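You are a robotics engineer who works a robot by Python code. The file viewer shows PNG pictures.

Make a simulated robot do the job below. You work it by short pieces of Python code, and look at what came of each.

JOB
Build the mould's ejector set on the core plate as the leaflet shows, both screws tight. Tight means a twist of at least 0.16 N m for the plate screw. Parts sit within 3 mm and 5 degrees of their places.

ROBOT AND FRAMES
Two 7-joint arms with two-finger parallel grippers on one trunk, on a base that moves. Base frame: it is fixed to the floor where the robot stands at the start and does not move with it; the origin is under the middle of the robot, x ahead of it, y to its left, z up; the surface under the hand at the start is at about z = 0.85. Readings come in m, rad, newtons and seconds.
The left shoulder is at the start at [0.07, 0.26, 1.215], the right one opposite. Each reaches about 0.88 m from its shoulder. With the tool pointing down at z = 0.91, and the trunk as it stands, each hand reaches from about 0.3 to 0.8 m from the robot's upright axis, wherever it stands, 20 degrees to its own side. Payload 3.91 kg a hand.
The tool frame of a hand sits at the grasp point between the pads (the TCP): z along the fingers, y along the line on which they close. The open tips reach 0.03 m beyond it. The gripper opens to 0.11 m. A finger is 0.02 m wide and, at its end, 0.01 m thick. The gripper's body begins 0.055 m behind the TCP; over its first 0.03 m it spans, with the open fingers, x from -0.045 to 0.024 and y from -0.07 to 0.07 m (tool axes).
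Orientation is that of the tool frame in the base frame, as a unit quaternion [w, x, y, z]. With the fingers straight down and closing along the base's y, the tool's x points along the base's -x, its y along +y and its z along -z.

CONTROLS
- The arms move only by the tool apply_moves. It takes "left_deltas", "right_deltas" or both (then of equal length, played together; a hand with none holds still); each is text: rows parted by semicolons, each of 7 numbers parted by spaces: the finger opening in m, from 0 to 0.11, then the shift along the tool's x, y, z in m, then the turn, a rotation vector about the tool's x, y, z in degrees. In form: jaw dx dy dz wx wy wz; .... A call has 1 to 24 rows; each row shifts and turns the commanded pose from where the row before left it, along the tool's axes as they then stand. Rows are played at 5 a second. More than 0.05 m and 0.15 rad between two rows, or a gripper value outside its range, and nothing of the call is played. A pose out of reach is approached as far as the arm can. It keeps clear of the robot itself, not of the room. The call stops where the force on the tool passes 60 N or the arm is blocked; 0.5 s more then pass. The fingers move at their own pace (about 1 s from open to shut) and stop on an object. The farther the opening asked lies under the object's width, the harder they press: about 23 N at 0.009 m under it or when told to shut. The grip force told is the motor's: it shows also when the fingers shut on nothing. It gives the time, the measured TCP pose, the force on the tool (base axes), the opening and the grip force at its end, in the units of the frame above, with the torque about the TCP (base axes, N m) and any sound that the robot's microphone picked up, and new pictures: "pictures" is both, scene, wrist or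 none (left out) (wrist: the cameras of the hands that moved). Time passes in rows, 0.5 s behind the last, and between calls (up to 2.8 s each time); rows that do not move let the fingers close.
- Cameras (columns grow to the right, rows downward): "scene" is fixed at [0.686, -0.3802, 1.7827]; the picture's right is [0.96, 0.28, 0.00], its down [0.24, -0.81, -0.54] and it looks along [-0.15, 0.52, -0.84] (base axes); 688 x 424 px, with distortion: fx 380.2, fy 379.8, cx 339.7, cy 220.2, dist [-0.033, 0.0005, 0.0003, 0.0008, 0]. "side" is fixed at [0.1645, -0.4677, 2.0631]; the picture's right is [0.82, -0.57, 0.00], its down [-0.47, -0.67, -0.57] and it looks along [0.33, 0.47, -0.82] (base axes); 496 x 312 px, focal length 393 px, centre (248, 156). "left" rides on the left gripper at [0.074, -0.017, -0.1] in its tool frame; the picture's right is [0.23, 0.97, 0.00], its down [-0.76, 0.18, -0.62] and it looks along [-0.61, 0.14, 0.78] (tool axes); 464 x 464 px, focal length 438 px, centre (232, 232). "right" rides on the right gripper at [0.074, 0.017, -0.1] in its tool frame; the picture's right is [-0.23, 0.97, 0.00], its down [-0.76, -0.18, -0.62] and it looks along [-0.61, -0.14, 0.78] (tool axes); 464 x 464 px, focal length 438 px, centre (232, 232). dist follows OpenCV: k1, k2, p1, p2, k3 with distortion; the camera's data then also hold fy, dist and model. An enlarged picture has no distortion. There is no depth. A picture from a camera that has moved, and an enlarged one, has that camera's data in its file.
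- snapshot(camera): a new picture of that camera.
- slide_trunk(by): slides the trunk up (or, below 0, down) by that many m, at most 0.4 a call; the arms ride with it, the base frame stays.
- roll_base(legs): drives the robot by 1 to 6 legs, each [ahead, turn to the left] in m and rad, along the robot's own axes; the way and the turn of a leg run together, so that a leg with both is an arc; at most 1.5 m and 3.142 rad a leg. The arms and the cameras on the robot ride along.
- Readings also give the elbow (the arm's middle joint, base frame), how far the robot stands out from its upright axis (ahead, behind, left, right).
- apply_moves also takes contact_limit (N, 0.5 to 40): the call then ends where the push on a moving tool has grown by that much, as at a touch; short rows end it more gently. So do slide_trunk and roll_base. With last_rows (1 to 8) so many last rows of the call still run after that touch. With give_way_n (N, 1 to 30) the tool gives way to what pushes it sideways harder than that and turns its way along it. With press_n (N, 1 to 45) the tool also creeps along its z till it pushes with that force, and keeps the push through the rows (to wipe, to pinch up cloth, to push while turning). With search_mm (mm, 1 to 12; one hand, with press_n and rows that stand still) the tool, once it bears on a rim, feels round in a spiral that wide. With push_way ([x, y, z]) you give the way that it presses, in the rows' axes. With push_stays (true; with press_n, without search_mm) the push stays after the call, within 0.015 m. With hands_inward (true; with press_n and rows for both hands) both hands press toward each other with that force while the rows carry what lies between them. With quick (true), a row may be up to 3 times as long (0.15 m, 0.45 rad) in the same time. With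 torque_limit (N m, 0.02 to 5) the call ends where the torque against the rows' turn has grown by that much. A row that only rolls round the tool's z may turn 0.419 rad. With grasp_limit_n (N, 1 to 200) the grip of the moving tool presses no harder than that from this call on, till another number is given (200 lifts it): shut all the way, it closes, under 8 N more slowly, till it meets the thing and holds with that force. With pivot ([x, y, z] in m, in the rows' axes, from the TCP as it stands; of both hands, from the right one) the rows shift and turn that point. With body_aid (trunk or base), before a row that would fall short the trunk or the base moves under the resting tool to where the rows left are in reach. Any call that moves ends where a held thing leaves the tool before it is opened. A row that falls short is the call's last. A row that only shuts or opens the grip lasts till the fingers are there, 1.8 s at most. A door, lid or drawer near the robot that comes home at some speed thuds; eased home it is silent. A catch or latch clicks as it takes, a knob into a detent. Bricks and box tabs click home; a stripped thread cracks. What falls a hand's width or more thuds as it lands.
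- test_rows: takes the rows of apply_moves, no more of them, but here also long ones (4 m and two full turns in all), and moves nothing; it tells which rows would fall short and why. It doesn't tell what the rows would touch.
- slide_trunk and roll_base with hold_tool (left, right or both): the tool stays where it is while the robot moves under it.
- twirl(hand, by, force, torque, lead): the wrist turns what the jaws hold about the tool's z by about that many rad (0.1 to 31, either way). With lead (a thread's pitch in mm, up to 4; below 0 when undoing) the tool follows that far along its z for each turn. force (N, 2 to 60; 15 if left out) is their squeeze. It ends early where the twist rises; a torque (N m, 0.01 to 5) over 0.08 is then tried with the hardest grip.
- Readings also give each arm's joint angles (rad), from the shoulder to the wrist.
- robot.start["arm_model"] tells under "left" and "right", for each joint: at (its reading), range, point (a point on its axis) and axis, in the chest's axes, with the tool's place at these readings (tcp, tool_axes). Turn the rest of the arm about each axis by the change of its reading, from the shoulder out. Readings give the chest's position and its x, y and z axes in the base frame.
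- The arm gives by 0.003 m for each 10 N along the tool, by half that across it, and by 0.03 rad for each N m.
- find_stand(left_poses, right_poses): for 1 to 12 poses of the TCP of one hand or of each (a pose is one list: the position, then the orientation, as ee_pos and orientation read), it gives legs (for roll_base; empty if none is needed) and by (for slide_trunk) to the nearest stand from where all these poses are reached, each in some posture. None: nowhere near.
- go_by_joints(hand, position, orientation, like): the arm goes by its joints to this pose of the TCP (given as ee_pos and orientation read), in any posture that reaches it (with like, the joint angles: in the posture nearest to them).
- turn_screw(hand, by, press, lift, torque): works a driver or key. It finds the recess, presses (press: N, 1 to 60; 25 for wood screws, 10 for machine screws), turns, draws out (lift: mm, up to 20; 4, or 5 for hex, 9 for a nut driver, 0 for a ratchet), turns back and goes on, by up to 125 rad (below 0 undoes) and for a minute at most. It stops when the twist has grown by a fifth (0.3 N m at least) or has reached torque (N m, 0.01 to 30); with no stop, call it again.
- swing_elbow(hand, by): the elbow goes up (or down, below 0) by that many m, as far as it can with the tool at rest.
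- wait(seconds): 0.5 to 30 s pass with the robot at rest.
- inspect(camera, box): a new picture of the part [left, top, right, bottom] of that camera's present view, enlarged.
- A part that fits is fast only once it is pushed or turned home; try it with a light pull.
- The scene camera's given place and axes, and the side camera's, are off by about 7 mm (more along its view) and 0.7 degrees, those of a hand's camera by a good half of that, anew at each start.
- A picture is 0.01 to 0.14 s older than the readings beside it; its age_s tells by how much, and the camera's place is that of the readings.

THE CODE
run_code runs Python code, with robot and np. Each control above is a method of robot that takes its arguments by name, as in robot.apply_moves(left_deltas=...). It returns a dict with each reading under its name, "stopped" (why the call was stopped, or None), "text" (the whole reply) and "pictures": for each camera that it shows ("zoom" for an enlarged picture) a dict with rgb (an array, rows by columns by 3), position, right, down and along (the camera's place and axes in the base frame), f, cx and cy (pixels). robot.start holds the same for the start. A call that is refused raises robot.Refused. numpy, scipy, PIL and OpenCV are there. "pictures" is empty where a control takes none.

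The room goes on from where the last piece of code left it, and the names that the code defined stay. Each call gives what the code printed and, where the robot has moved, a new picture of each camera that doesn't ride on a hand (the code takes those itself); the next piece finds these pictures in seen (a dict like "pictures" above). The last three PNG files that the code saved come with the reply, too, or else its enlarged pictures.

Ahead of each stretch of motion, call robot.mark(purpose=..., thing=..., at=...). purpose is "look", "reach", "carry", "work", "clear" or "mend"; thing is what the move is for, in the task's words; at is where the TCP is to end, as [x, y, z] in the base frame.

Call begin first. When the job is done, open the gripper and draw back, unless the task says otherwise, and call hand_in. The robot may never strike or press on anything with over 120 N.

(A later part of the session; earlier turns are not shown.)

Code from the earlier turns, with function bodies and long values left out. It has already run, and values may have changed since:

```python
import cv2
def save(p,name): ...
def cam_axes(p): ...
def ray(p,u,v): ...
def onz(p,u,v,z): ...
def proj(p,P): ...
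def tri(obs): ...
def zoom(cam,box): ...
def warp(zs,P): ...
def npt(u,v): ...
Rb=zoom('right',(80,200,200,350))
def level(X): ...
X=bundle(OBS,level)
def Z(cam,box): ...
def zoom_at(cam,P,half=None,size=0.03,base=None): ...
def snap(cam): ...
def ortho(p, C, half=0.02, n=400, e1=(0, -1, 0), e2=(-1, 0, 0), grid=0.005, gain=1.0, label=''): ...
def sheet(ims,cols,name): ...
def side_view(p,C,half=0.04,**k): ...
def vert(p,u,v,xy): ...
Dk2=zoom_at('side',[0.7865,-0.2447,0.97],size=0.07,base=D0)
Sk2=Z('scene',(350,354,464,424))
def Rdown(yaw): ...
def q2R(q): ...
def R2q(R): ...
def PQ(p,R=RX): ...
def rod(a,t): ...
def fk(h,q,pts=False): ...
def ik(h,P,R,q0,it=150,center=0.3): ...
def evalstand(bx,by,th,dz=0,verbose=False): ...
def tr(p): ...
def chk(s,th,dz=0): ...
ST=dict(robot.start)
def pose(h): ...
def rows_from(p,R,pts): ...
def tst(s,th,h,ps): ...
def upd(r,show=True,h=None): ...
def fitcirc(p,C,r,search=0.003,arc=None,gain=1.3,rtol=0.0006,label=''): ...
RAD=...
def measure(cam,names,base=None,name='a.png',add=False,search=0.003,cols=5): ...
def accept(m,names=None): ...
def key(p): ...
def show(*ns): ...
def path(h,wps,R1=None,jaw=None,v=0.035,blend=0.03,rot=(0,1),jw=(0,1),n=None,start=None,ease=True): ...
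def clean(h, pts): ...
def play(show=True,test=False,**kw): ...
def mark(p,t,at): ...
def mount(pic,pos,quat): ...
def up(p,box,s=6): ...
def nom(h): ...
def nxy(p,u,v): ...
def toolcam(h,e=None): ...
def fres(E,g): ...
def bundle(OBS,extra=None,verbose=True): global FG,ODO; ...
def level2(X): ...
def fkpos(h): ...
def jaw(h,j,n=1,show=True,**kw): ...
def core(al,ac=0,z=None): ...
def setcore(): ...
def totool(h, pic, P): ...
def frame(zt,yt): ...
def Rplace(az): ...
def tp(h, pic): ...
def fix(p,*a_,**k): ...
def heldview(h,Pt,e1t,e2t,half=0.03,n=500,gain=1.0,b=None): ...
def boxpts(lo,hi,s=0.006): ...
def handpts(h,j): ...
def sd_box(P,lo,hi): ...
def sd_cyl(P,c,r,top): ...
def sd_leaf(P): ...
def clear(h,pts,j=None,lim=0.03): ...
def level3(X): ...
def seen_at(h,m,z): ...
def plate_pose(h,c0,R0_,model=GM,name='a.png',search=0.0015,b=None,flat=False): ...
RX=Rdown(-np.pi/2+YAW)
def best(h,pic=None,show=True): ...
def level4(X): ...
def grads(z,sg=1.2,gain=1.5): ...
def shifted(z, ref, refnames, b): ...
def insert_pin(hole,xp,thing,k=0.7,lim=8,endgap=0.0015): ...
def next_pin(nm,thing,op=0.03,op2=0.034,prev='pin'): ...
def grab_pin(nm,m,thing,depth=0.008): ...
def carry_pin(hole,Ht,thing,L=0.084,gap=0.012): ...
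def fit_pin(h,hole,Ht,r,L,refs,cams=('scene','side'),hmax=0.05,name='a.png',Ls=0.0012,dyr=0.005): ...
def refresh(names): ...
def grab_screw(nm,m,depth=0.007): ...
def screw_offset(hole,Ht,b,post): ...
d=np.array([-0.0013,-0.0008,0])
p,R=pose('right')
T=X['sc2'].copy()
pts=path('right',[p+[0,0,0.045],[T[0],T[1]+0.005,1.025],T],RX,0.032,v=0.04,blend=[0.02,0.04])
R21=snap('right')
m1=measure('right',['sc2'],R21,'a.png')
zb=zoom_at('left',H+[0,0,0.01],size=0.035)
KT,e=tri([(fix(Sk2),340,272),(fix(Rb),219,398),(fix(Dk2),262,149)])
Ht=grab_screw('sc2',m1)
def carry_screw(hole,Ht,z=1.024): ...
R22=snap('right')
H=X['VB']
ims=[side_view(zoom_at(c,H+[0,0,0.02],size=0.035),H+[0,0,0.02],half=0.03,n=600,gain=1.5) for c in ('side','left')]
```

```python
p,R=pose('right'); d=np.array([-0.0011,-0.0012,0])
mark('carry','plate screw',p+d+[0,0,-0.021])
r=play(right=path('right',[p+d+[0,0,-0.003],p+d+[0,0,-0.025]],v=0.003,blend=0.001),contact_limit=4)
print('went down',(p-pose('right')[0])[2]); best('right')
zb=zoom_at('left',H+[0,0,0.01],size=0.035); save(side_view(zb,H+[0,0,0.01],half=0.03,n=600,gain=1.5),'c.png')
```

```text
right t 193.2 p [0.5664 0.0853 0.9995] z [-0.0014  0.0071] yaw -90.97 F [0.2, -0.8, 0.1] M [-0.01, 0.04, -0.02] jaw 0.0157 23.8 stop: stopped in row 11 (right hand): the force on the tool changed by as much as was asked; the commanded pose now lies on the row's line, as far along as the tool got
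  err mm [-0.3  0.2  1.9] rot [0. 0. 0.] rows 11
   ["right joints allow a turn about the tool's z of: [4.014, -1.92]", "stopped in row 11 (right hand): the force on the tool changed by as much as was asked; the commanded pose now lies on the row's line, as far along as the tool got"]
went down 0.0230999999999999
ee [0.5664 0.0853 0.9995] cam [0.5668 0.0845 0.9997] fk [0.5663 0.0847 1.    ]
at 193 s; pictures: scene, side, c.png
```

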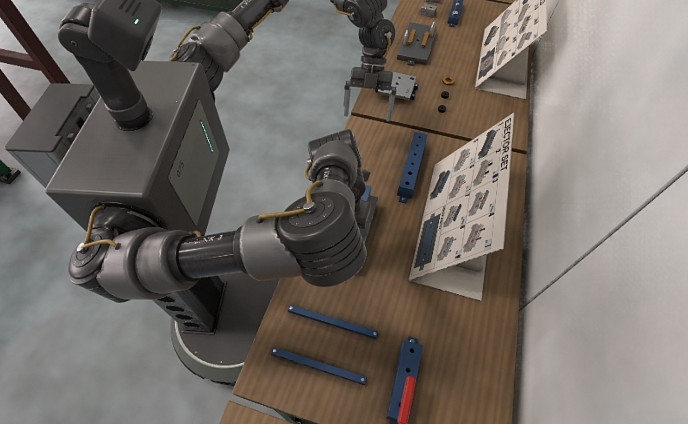

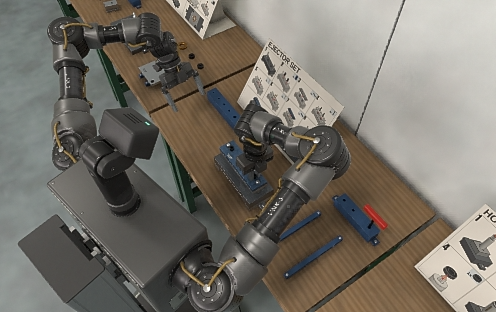

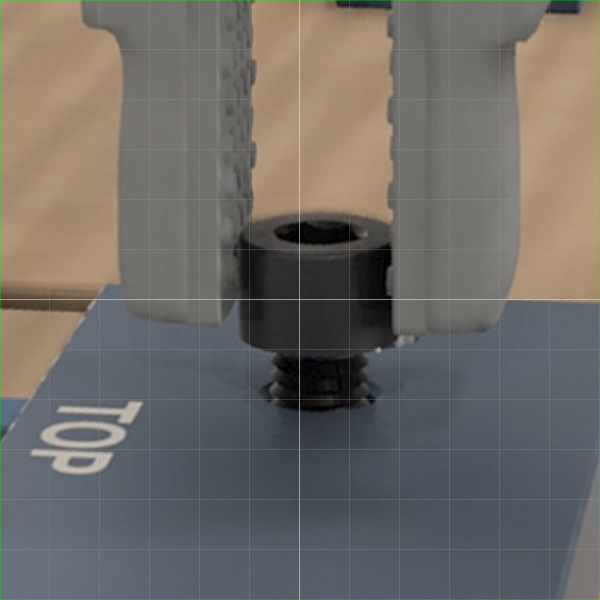

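```python
p,R=pose('right')
mark('clear','plate screw',p+[0,0,0.04])
r=jaw('right',0.032)
T=KT.copy(); T[2]=1.02
pts=path('right',[p+[0,0,0.05],[T[0]-0.005,T[1]+0.008,1.05],T],RX,0.045,v=0.04,blend=[0.02,0.025],jw=(0.2,0.7))
clear('right',pts,lim=0.04)
mark('reach','hex key',[T[0],T[1],0.962])
r=play(right=pts)
R23=snap('right'); save(R23,'b.png'); pb=best('right',R23)
zz=Z('right',(60,0,400,340))
zs_=zoom_at('side',KT,size=0.07); zc_=Z('scene',(350,354,464,424))
sheet([ortho(zz,KT,half=0.06,n=600),ortho(zs_,KT,half=0.06,n=600),ortho(zc_,KT,half=0.06,n=600)],3,'a.png')
sheet([ortho(zz,KT-[0,0,0.05],half=0.06,n=600,e1=(1,0,0),e2=(0,0,-1),gain=1.4),ortho(Dk2,KT-[0,0,0.05],half=0.06,n=600,e1=(0,-1,0),e2=(0,0,-1),gain=1.4),ortho(Rb,KT-[0,0,0.05],half=0.06,n=600,e1=(0,-1,0),e2=(0,0,-1),gain=1.4)],3,'c.png')
```

```text
right t 194.0 p [0.5649 0.0833 0.9997] z [-0.0014  0.0071] yaw -90.97 F [-0.2, 0.7, 0.4] M [0.0, 0.02, -0.02] jaw 0.0316 0.0 stop: None
clear mm {('fing', 'postB'): 16, ('fing', 'key'): 21}
right t 197.3 p [ 0.7986 -0.2428  1.0218] z [ 0.0071 -0.0043] yaw -90.41 F [0.1, -0.7, 0.6] M [-0.02, -0.01, -0.01] jaw 0.0445 0.0 stop: None
  err mm [4.3 1.  1.8] rot [-0.25 -0.4   0.28] rows 14
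   ["right joints allow a turn about the tool's z of: [5.236, -0.873]"]
ee [ 0.7986 -0.2428  1.0218] cam [ 0.7973 -0.2435  1.0213] fk [ 0.7965 -0.2427  1.0227]
at 197 s; pictures: scene, side, b.png, a.png, c.png
```

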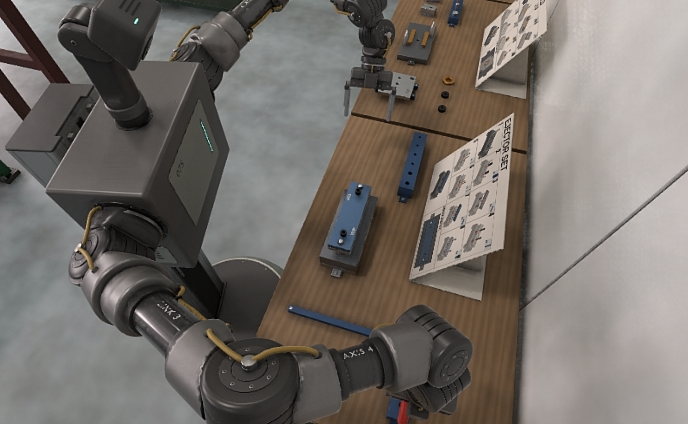

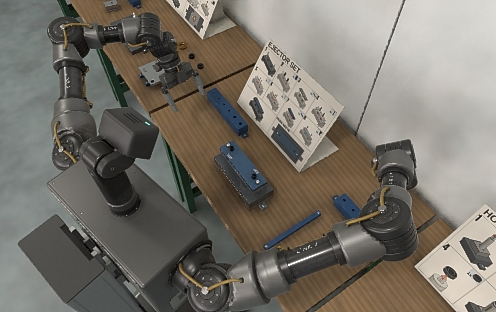

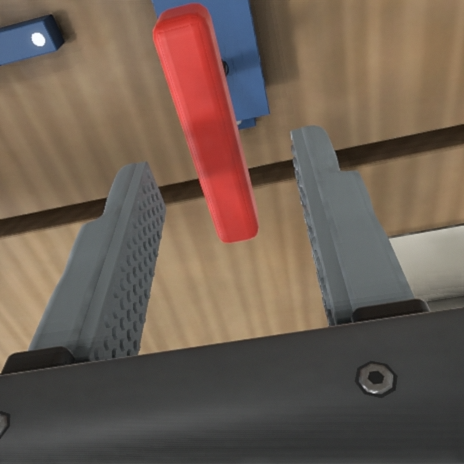

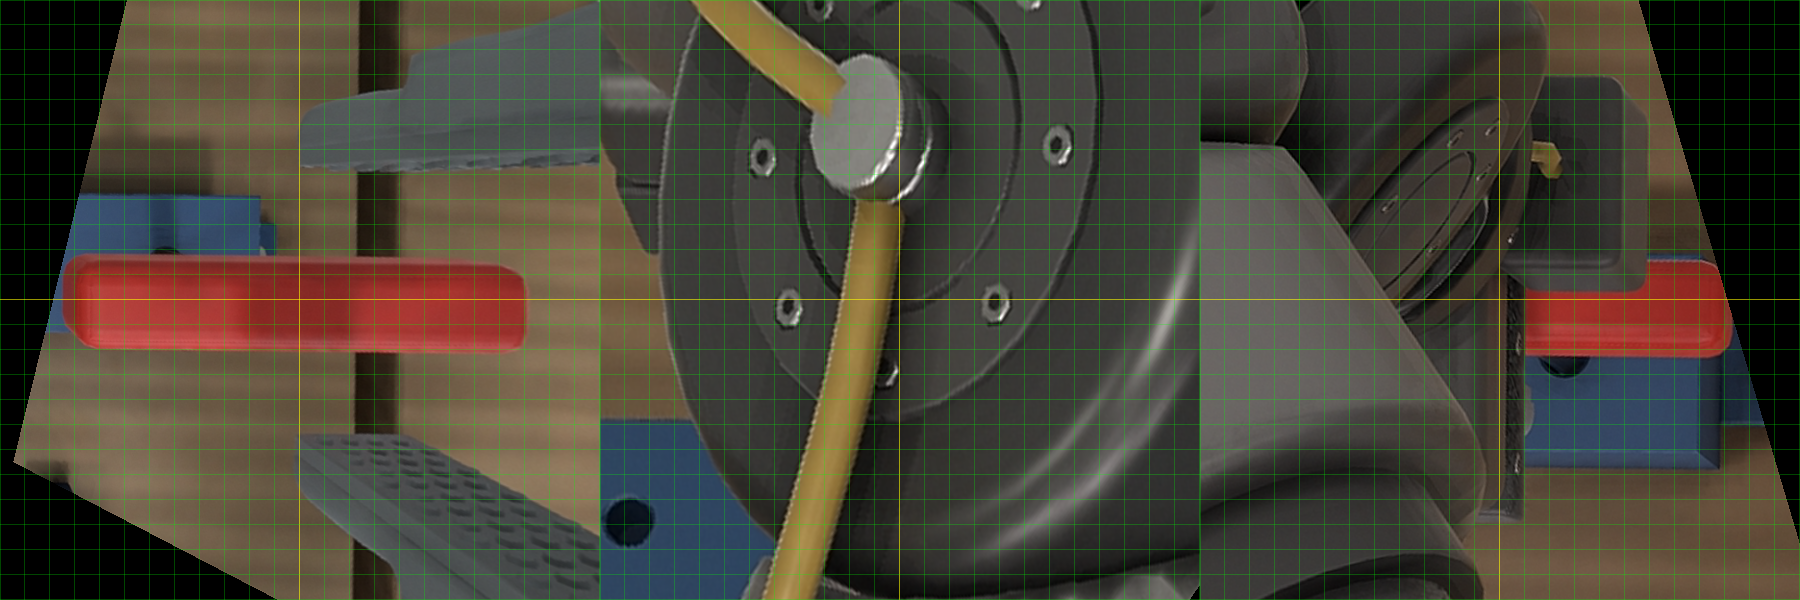

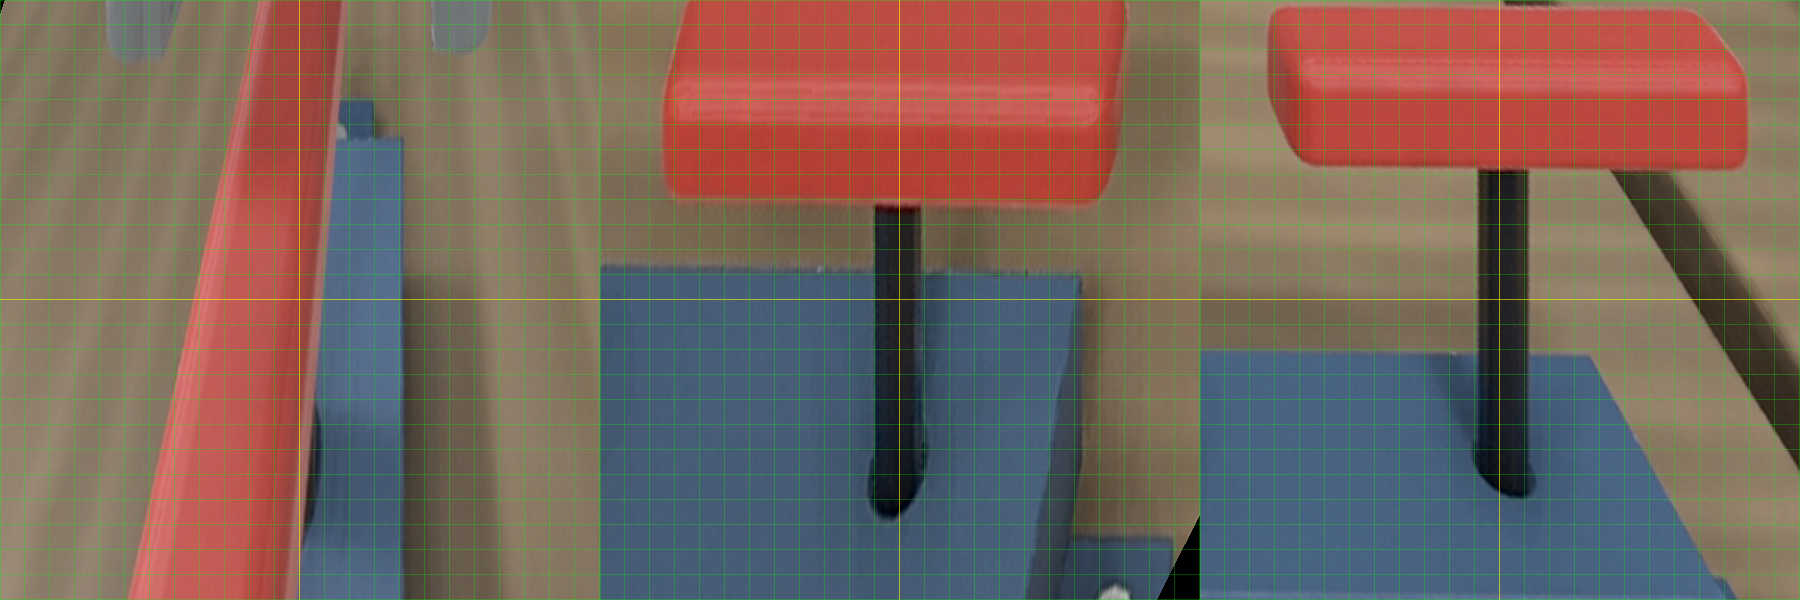

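```python
p,R=pose('right')
T=p+[-0.0038,-0.0006,0]; T[2]=0.9635
mark('reach','hex key',T)
r=play(right=path('right',[[T[0],T[1],1.0],T],RX,v=0.014,blend=0.01))
b=snap('right'); pb=best('right',b)
p,R=pose('right')
zz=Z('right',(60,0,400,340))
sheet([ortho(tp('right',zz),[p[0],p[1],0.972+p[2]-pb[2]],half=0.06,n=700),cv2.resize(b['rgb'],(700,700))],2,'a.png')
```

```text
right t 199.1 p [ 0.7921 -0.2435  0.9652] z [-0.0014 -0.0014] yaw -90.49 F [0.3, 0.5, -0.2] M [-0.02, -0.03, -0.05] jaw 0.0445 0.0 stop: None
  err mm [-2.7 -0.1  1.7] rot [-0.08  0.08  0.2 ] rows 7
   ["right joints allow a turn about the tool's z of: [5.236, -0.873]"]
ee [ 0.7921 -0.2435  0.9652] cam [ 0.7931 -0.2421  0.9649] fk [ 0.7927 -0.2402  0.9664]
at 199 s; pictures: scene, side, a.png
```

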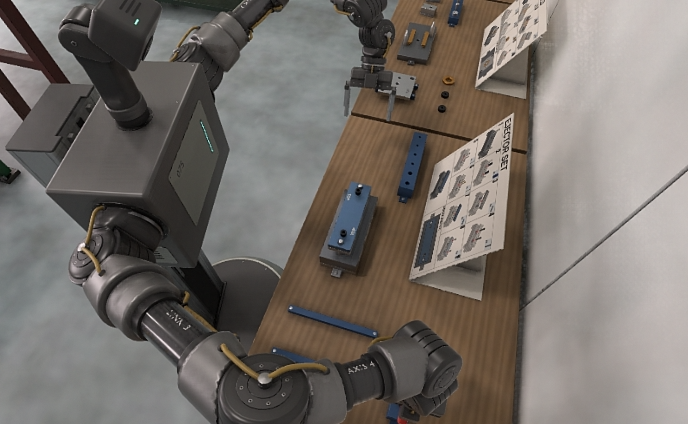

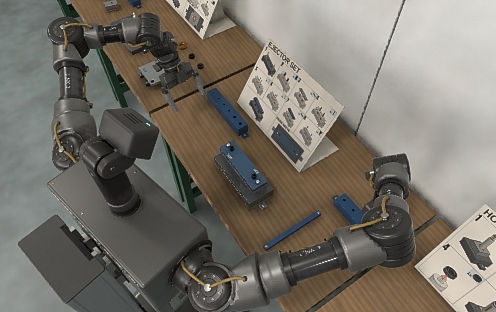

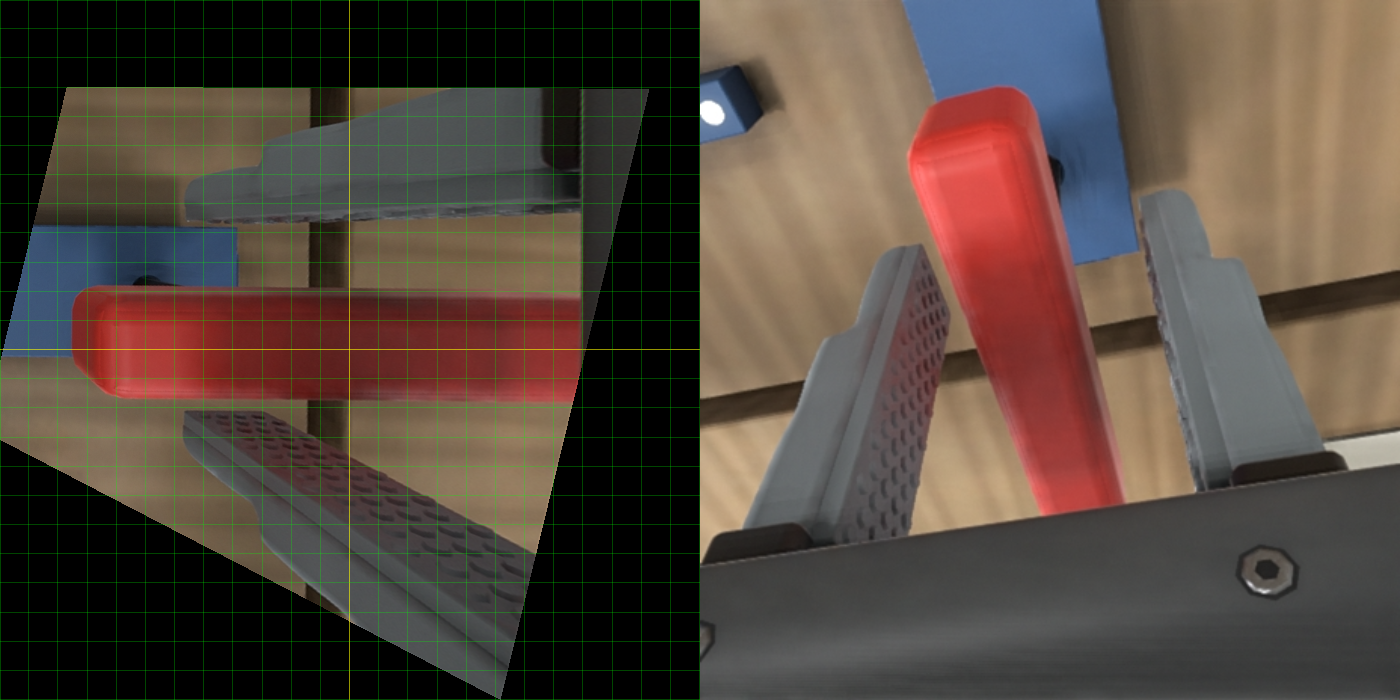

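```python
p,R=pose('right'); T=p+[0.0005,-0.0015,0]
r=play(right=[(T,R,0.0445),(T,R,0.03),(T,R,0.0)])
p,R=pose('right'); b=snap('right'); pb=best('right',b); Pkey=p.copy(); Pkey_b=pb.copy(); Rkey=R
zz=Z('right',(60,0,400,340)); k0=ortho(tp('right',zz),p+R.apply([0,0,-0.007]),half=0.06,n=700,e1=R.apply([-1,0,0]),e2=R.apply([0,-1,0]))
save(k0,'a.png')
for n in ('A','B'):
    X['S'+n]=X['V'+n]+[0,0,0.0157]; RAD['S'+n]=0.008
S_=snap('scene'); D_=snap('side')
ma=measure('scene',['SA','SB'],S_,'b.png',search=0.002); mb=measure('side',['SA','SB'],D_,'c.png',search=0.002)
for n in ('SA','SB'):
    X[n],e=tri([(fix(ma[n][0]),*ma[n][1:3]),(fix(mb[n][0]),*mb[n][1:3])]); print(n,np.round(X[n],4),e)
```

```text
right t 200.2 p [ 0.7925 -0.245   0.9639] z [-0.0014 -0.0014] yaw -90.49 F [0.2, -0.3, 0.5] M [0.02, 0.01, 0.0] jaw 0.018 23.4 stop: None
  err mm [-0.1  0.  -1.3] rot [0. 0. 0.] rows 3
   ["right joints allow a turn about the tool's z of: [5.236, -0.873]"]
ee [ 0.7925 -0.245   0.9639] cam [ 0.7938 -0.2434  0.9648] fk [ 0.7925 -0.2422  0.9646]
SA [0.5686 0.2227 0.9764] [0.0001, 0.0001]
SB [0.567  0.0865 0.9765] [0.0, 0.0]
at 200 s; pictures: scene, side, a.png, b.png, c.png
```

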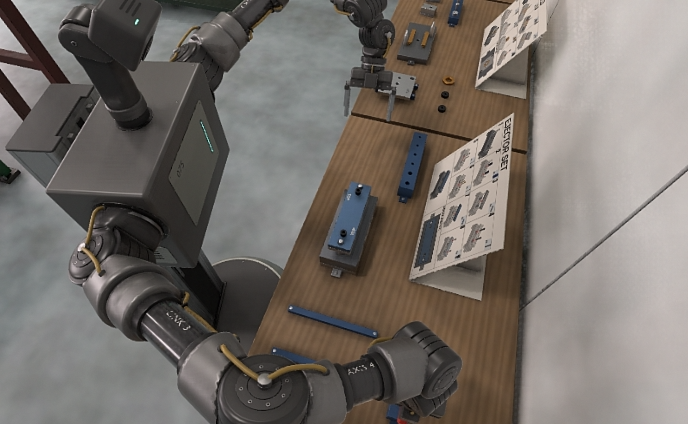

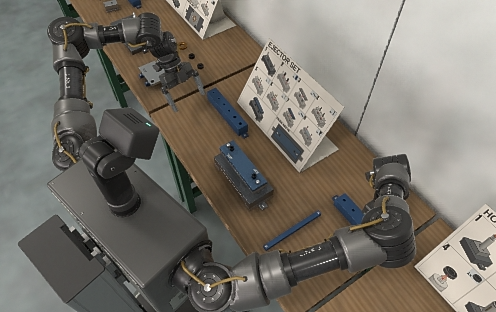

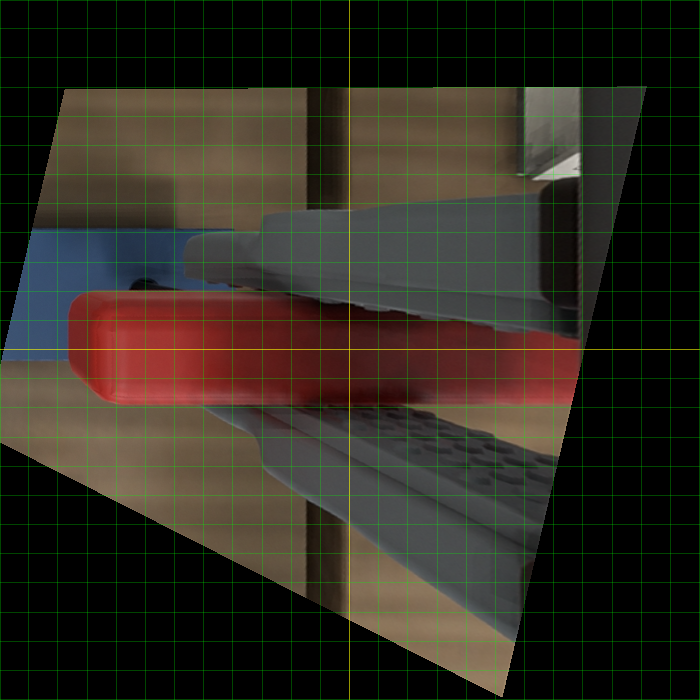

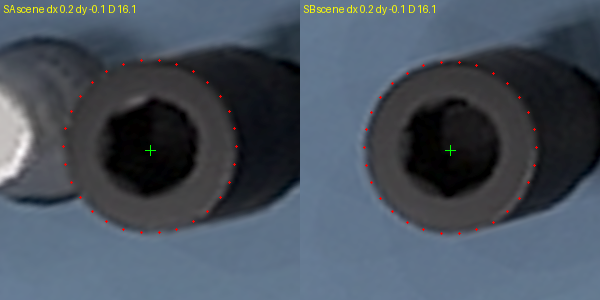

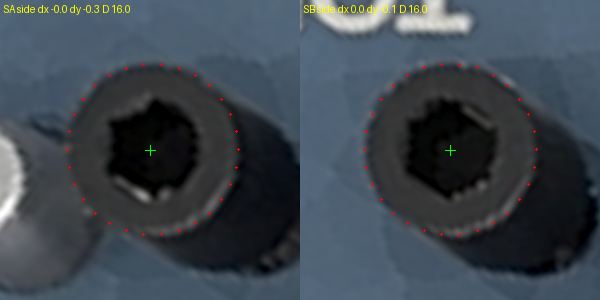

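```python
p,R=pose('right'); T=X['SA'].copy(); T[2]=1.103
pts=path('right',[[p[0],p[1],1.085],[T[0]+0.05,T[1]-0.06,1.12],[T[0],T[1],1.117],T],RX,v=0.033,blend=[0.06,0.05,0.012])
mark('carry','hex key',[T[0],T[1],1.09])
r=play(right=pts)
R24=snap('right'); pb=best('right',R24); H=X['SA']
p,R=pose('right')
ims=[side_view(zoom_at(c,H+[0,0,0.025],size=0.045),H+[0,0,0.025],half=0.04,n=600,gain=1.6) for c in ('side','left','scene')]; sheet(ims,3,'b.png')
zz=Z('right',(60,0,400,340)); k1=ortho(tp('right',zz),p+R.apply([0,0,-0.007]),half=0.06,n=700,e1=R.apply([-1,0,0]),e2=R.apply([0,-1,0]))
sheet([k0,k1],2,'a.png')
```

```text
right t 205.1 p [0.5702 0.2242 1.1059] z [-0.0042 -0.0014] yaw -90.73 F [0.3, -0.3, 0.1] M [0.01, 0.02, -0.02] jaw 0.018 22.5 stop: None
  err mm [1.6 1.5 2.9] rot [-0.08  0.24 -0.05] rows 22
   ["right joints allow a turn about the tool's z of: [4.363, -1.047]"]
ee [0.5702 0.2242 1.1059] cam [0.5716 0.2243 1.1053] fk [0.5699 0.2246 1.1054]
at 205 s; pictures: scene, side, b.png, a.png
```

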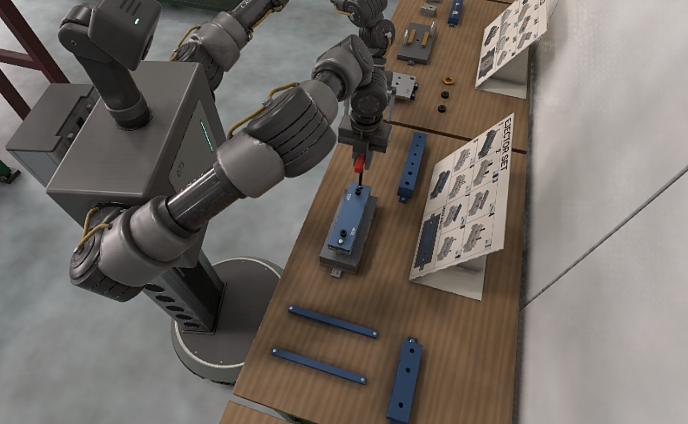

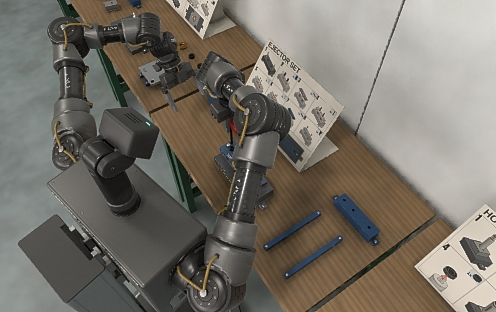

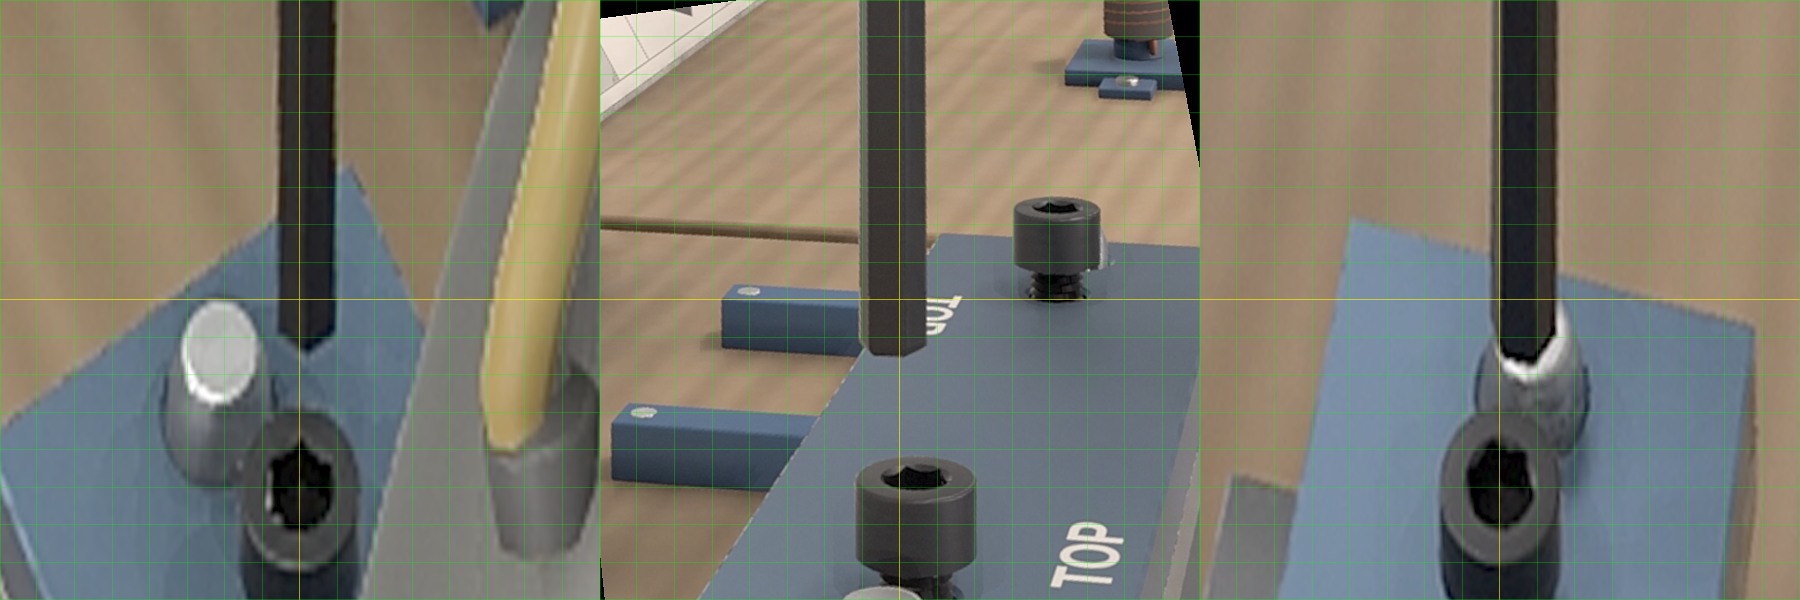

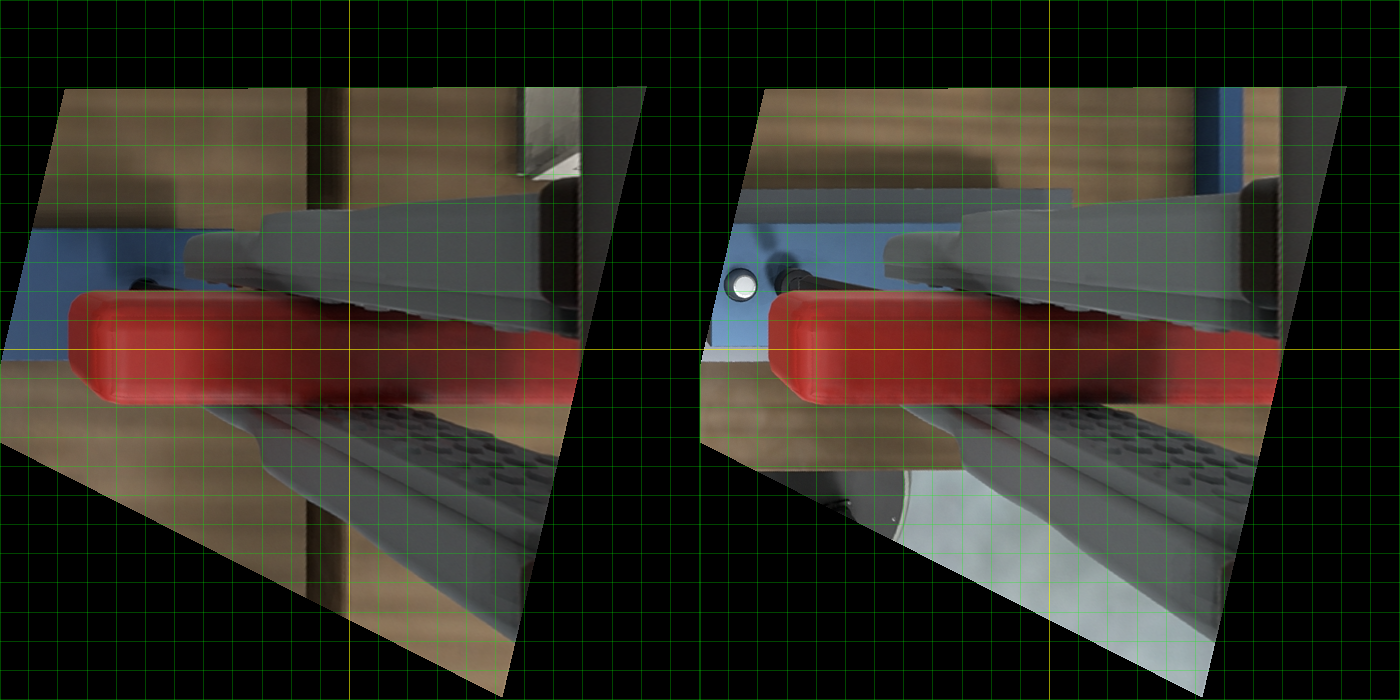

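```python
p,R=pose('right'); d=np.array([-0.0028,-0.003,-0.012])
mark('carry','hex key',p+d)
r=play(right=path('right',[p+d],v=0.005))
best('right')
def keyview(H,name='b.png',cams=('side','left','scene')):
    ims=[side_view(zoom_at(c,H+[0,0,0.005],size=0.035),H+[0,0,0.005],half=0.03,n=600,gain=1.6) for c in cams]; sheet(ims,3,name)
keyview(X['SA'])
```

```text
right t 206.4 p [0.5676 0.2229 1.094 ] z [-0.0029 -0.0028] yaw -90.97 F [0.7, -0.3, -1.3] M [-0.01, 0.02, -0.01] jaw 0.018 22.6 stop: None
  err mm [0.2 1.7 0.1] rot [-0.08 -0.08 -0.24] rows 4
   ["right joints allow a turn about the tool's z of: [4.363, -1.222]"]
ee [0.5676 0.2229 1.094 ] cam [0.5691 0.2212 1.092 ] fk [0.568  0.2217 1.0931]
at 206 s; pictures: scene, side, b.png
```

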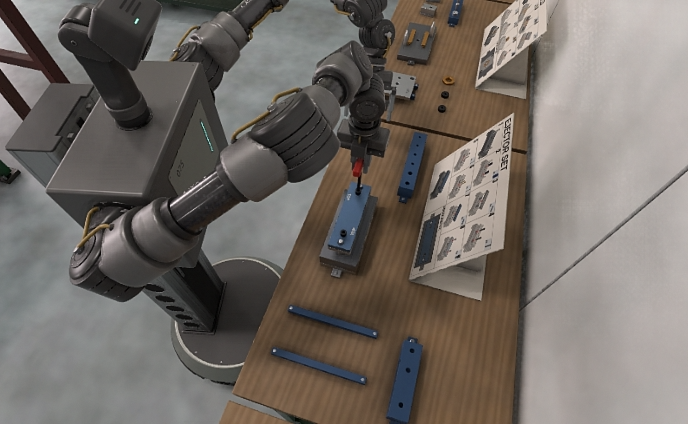

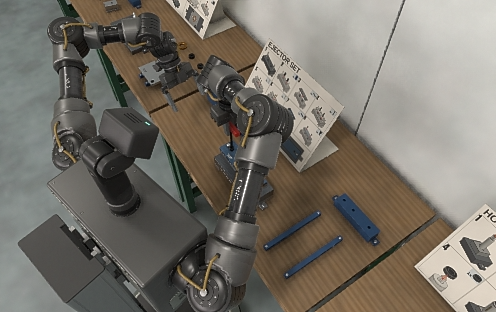

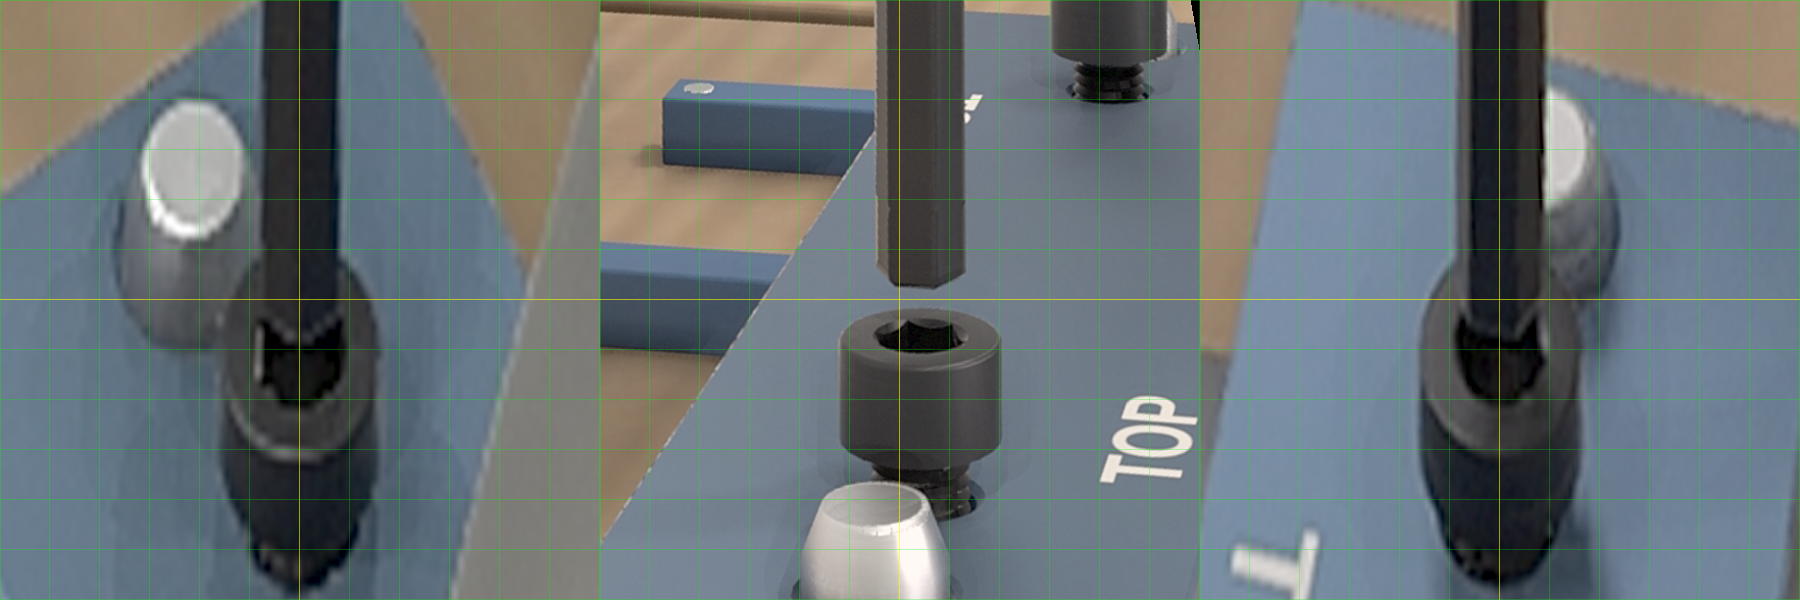

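```python
p,R=pose('right')
mark('work','plate screw',p+[0,0,-0.017])
r=robot.turn_screw(hand='right',by=40,press=10,lift=5,torque=0.28); upd(r,True,'right')
print([l for l in r['text'].split('\n') if not l.startswith(('left_','trunk','robot x','stands','chest'))])
keyview(X['SA'])
```

```text
right t 264.5 p [0.5678 0.2214 1.087 ] z [0.0018 0.0009] yaw 55.54 F [0.7, -0.2, -2.3] M [0.02, 0.01, 0.03] jaw 0.018 23.1 stop: None
['time: 264.5', 'right_ee_pos: [0.5678, 0.2214, 1.087]', 'right_orientation: [0.001, -0.466, 0.885, 0.0]', 'right_force: [0.7, -0.2, -2.3]', 'right_moment: [0.02, 0.01, 0.03]', 'right_opening: 0.018', 'right_finger_force: 23.1', 'right_joint angles: [2.04, -0.278, -1.78, 1.285, -1.368, 0.525, 2.4]', 'right_elbow: [0.5287, -0.0225, 1.3696]', 'turned: 2.164']
at 264 s; pictures: scene, side, b.png
```

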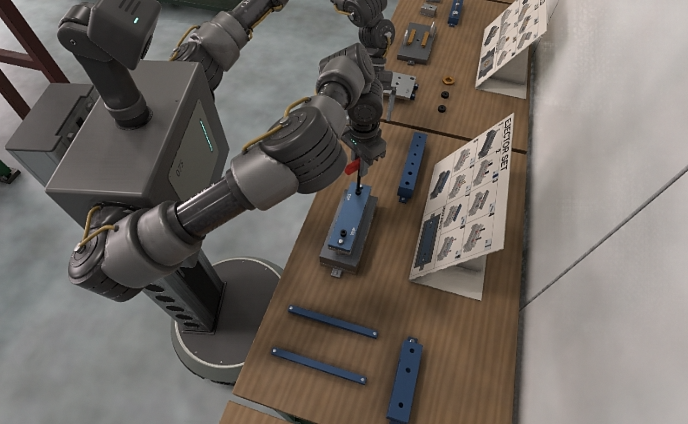

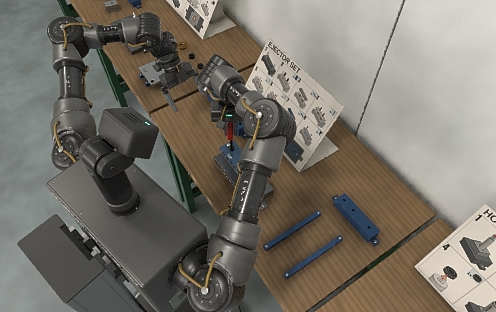

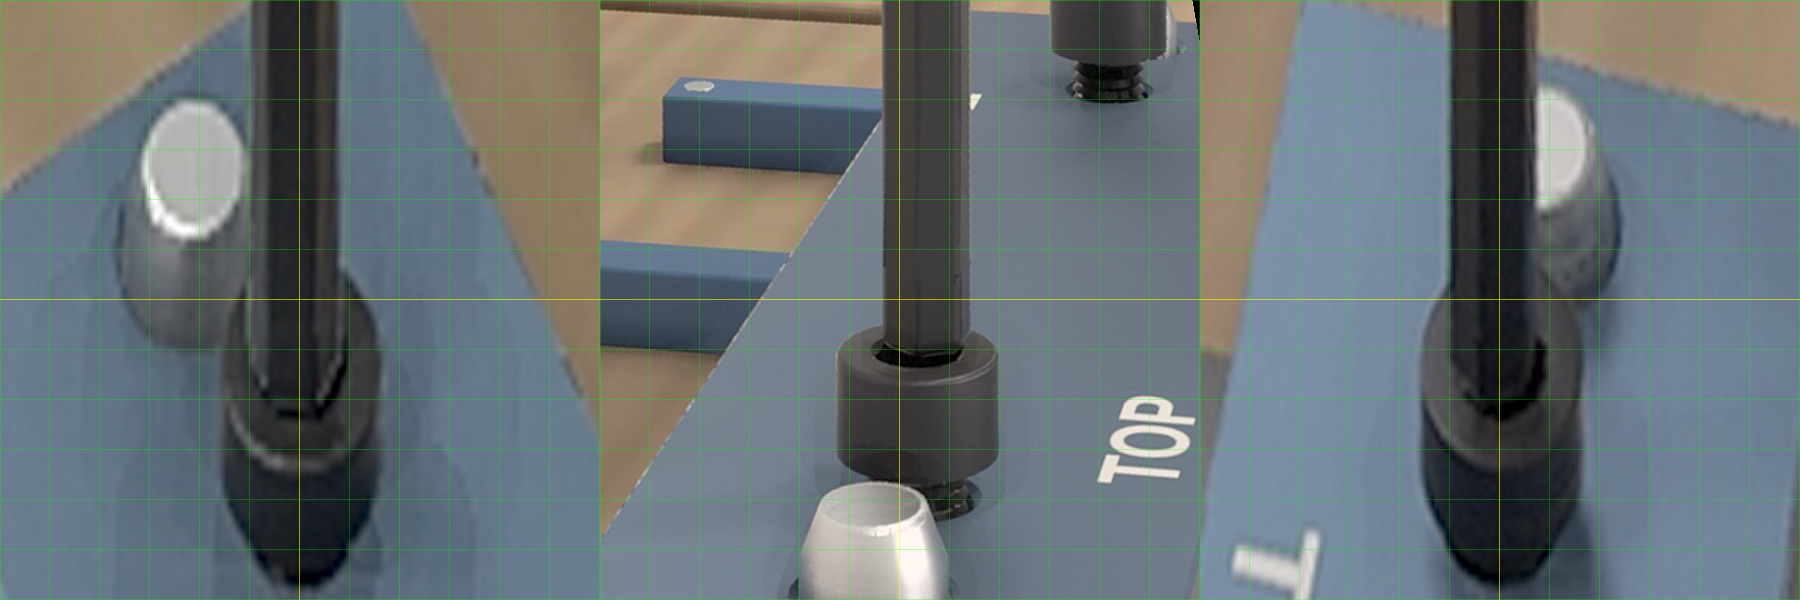

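```python
def roll_rows(deg,step=23.5,j=0.0,ease=True):
    n=int(np.ceil(abs(deg)/step))+(2 if ease else 0)
    while True:
        w=np.array([min(1,(k+1)/2,(n-k)/2) if ease else 1 for k in range(n)]); a=w/w.sum()*deg
        if np.abs(a).max()<=step: break
        n+=1
    return ['%.4f 0 0 0 0 0 %.3f'%(j,x) for x in a]
def send(rows,**kw):
    s='; '.join(rows); t=robot.test_rows(right_deltas=s)['text']
    assert 'every row is in reach' in t,t
    r=robot.apply_moves(right_deltas=s,**kw); upd(r,True,'right')
    print('   j',ST['right_joint angles'],[l for l in r['text'].split('\n') if not l.startswith(('left_','right_','time','trunk','robot x','stands','chest'))]); return r
def shift_row(d,R=None,j=0.0):
    R=pose('right')[1] if R is None else R; t=R.inv().apply(d); return '%.4f %.5f %.5f %.5f 0 0 0'%(j,*t)
p,R=pose('right')
mark('work','plate screw',p+[0,0,0.004])
r=send([shift_row([0,0,0.004])]+roll_rows(-300))
best('right')
def hexview(H,name='a.png'):
    sheet([ortho(zoom_at(c,H,size=0.015),H,half=0.012,n=480,gain=1.9,grid=0,label=c) for c in ('left','right','scene','side')],4,name)
keyview(X['SA']); hexview(X['SA']-[0,0,0.0015])
```

```text
right t 268.2 p [0.5683 0.2217 1.0904] z [-0.002   0.0001] yaw -4.36 F [-0.7, -0.1, -1.5] M [-0.02, 0.02, 0.04] jaw 0.018 22.7 stop: None
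   j [2.25, -0.316, -2.105, 1.4, -0.897, 0.756, -2.602] ["right joints allow a turn about the tool's z of: [5.76, 0.0]"]
ee [0.5683 0.2217 1.0904] cam [0.5686 0.2226 1.0903] fk [0.5669 0.2195 1.0914]
at 268 s; pictures: scene, side, b.png, a.png
```

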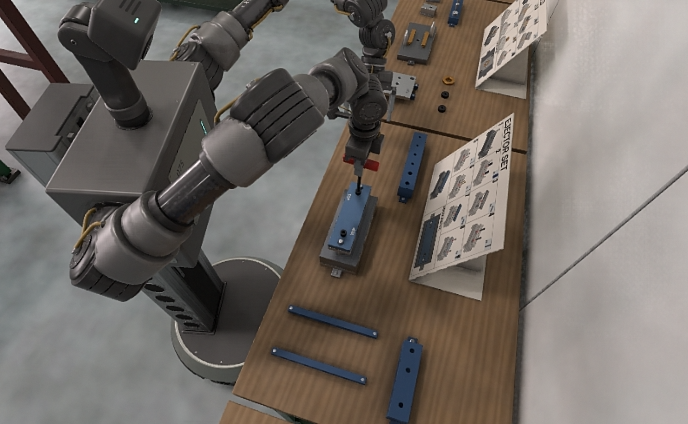

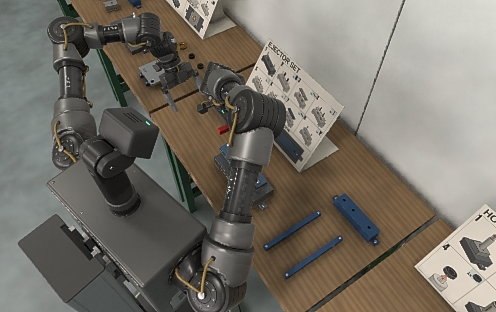

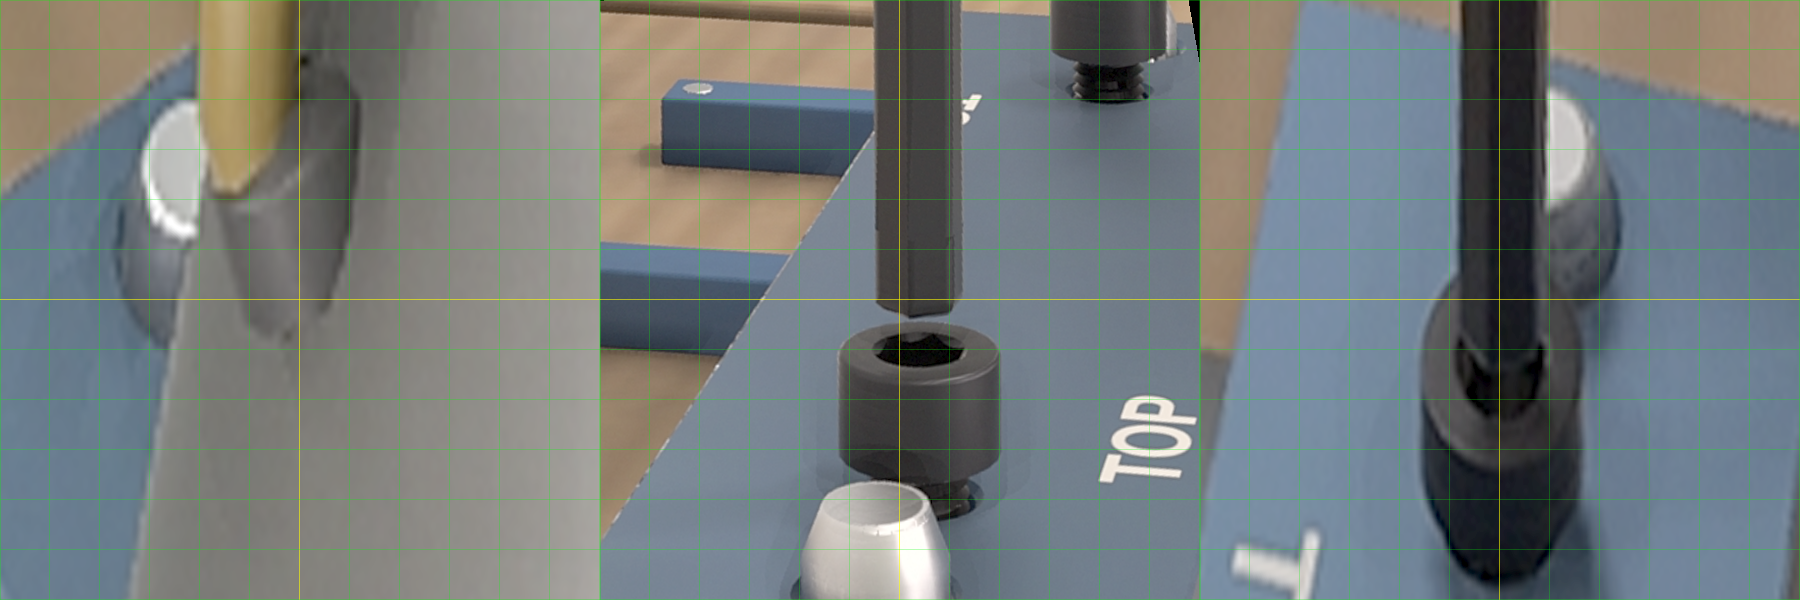

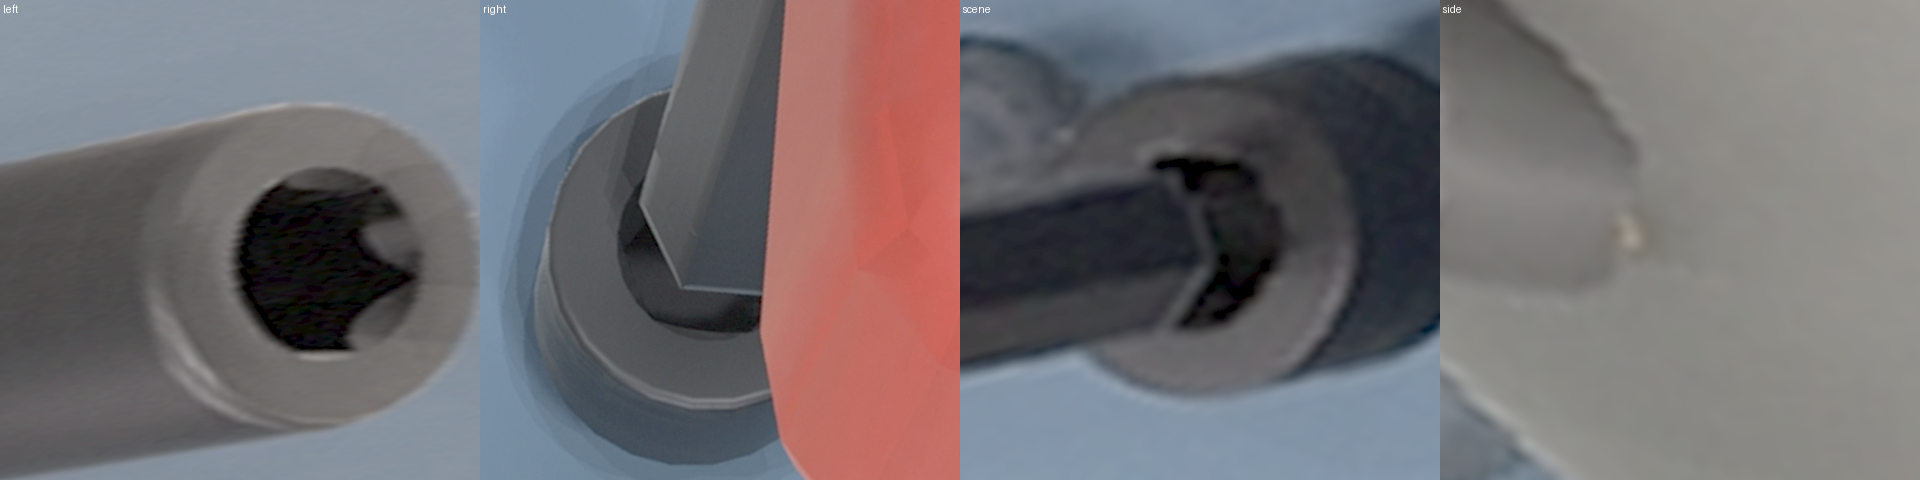

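```python
p,R=pose('right')
mark('work','plate screw',p+[0,0,-0.010])
r=send(['0 0 0 0.002 0 0 5','0 0 0 0.002 0 0 0']+['0 0 0 0.0016 0 0 0']*5,contact_limit=5)
best('right'); print('down',p[2]-pose('right')[0][2])
keyview(X['SA'],cams=('left','scene'))
```

```text
right t 270.3 p [0.5679 0.2223 1.0802] z [-0.0025 -0.0058] yaw -9.29 F [1.3, -0.6, -0.9] M [-0.01, -0.01, 0.02] jaw 0.018 23.2 stop: stopped in row 7 (right hand): the force on the tool changed by as much as was asked; the commanded pose now lies on the row's line, as far along as the tool got
   j [2.224, -0.319, -2.098, 1.398, -0.915, 0.73, -2.524] ["right joints allow a turn about the tool's z of: [5.76, -0.175]", "stopped in row 7 (right hand): the force on the tool changed by as much as was asked; the commanded pose now lies on the row's line, as far along as the tool got"]
ee [0.5679 0.2223 1.0802] cam [0.5683 0.2208 1.0802] fk [0.5669 0.2205 1.0815]
down 0.010199999999999987
at 270 s; pictures: scene, side, b.png
```

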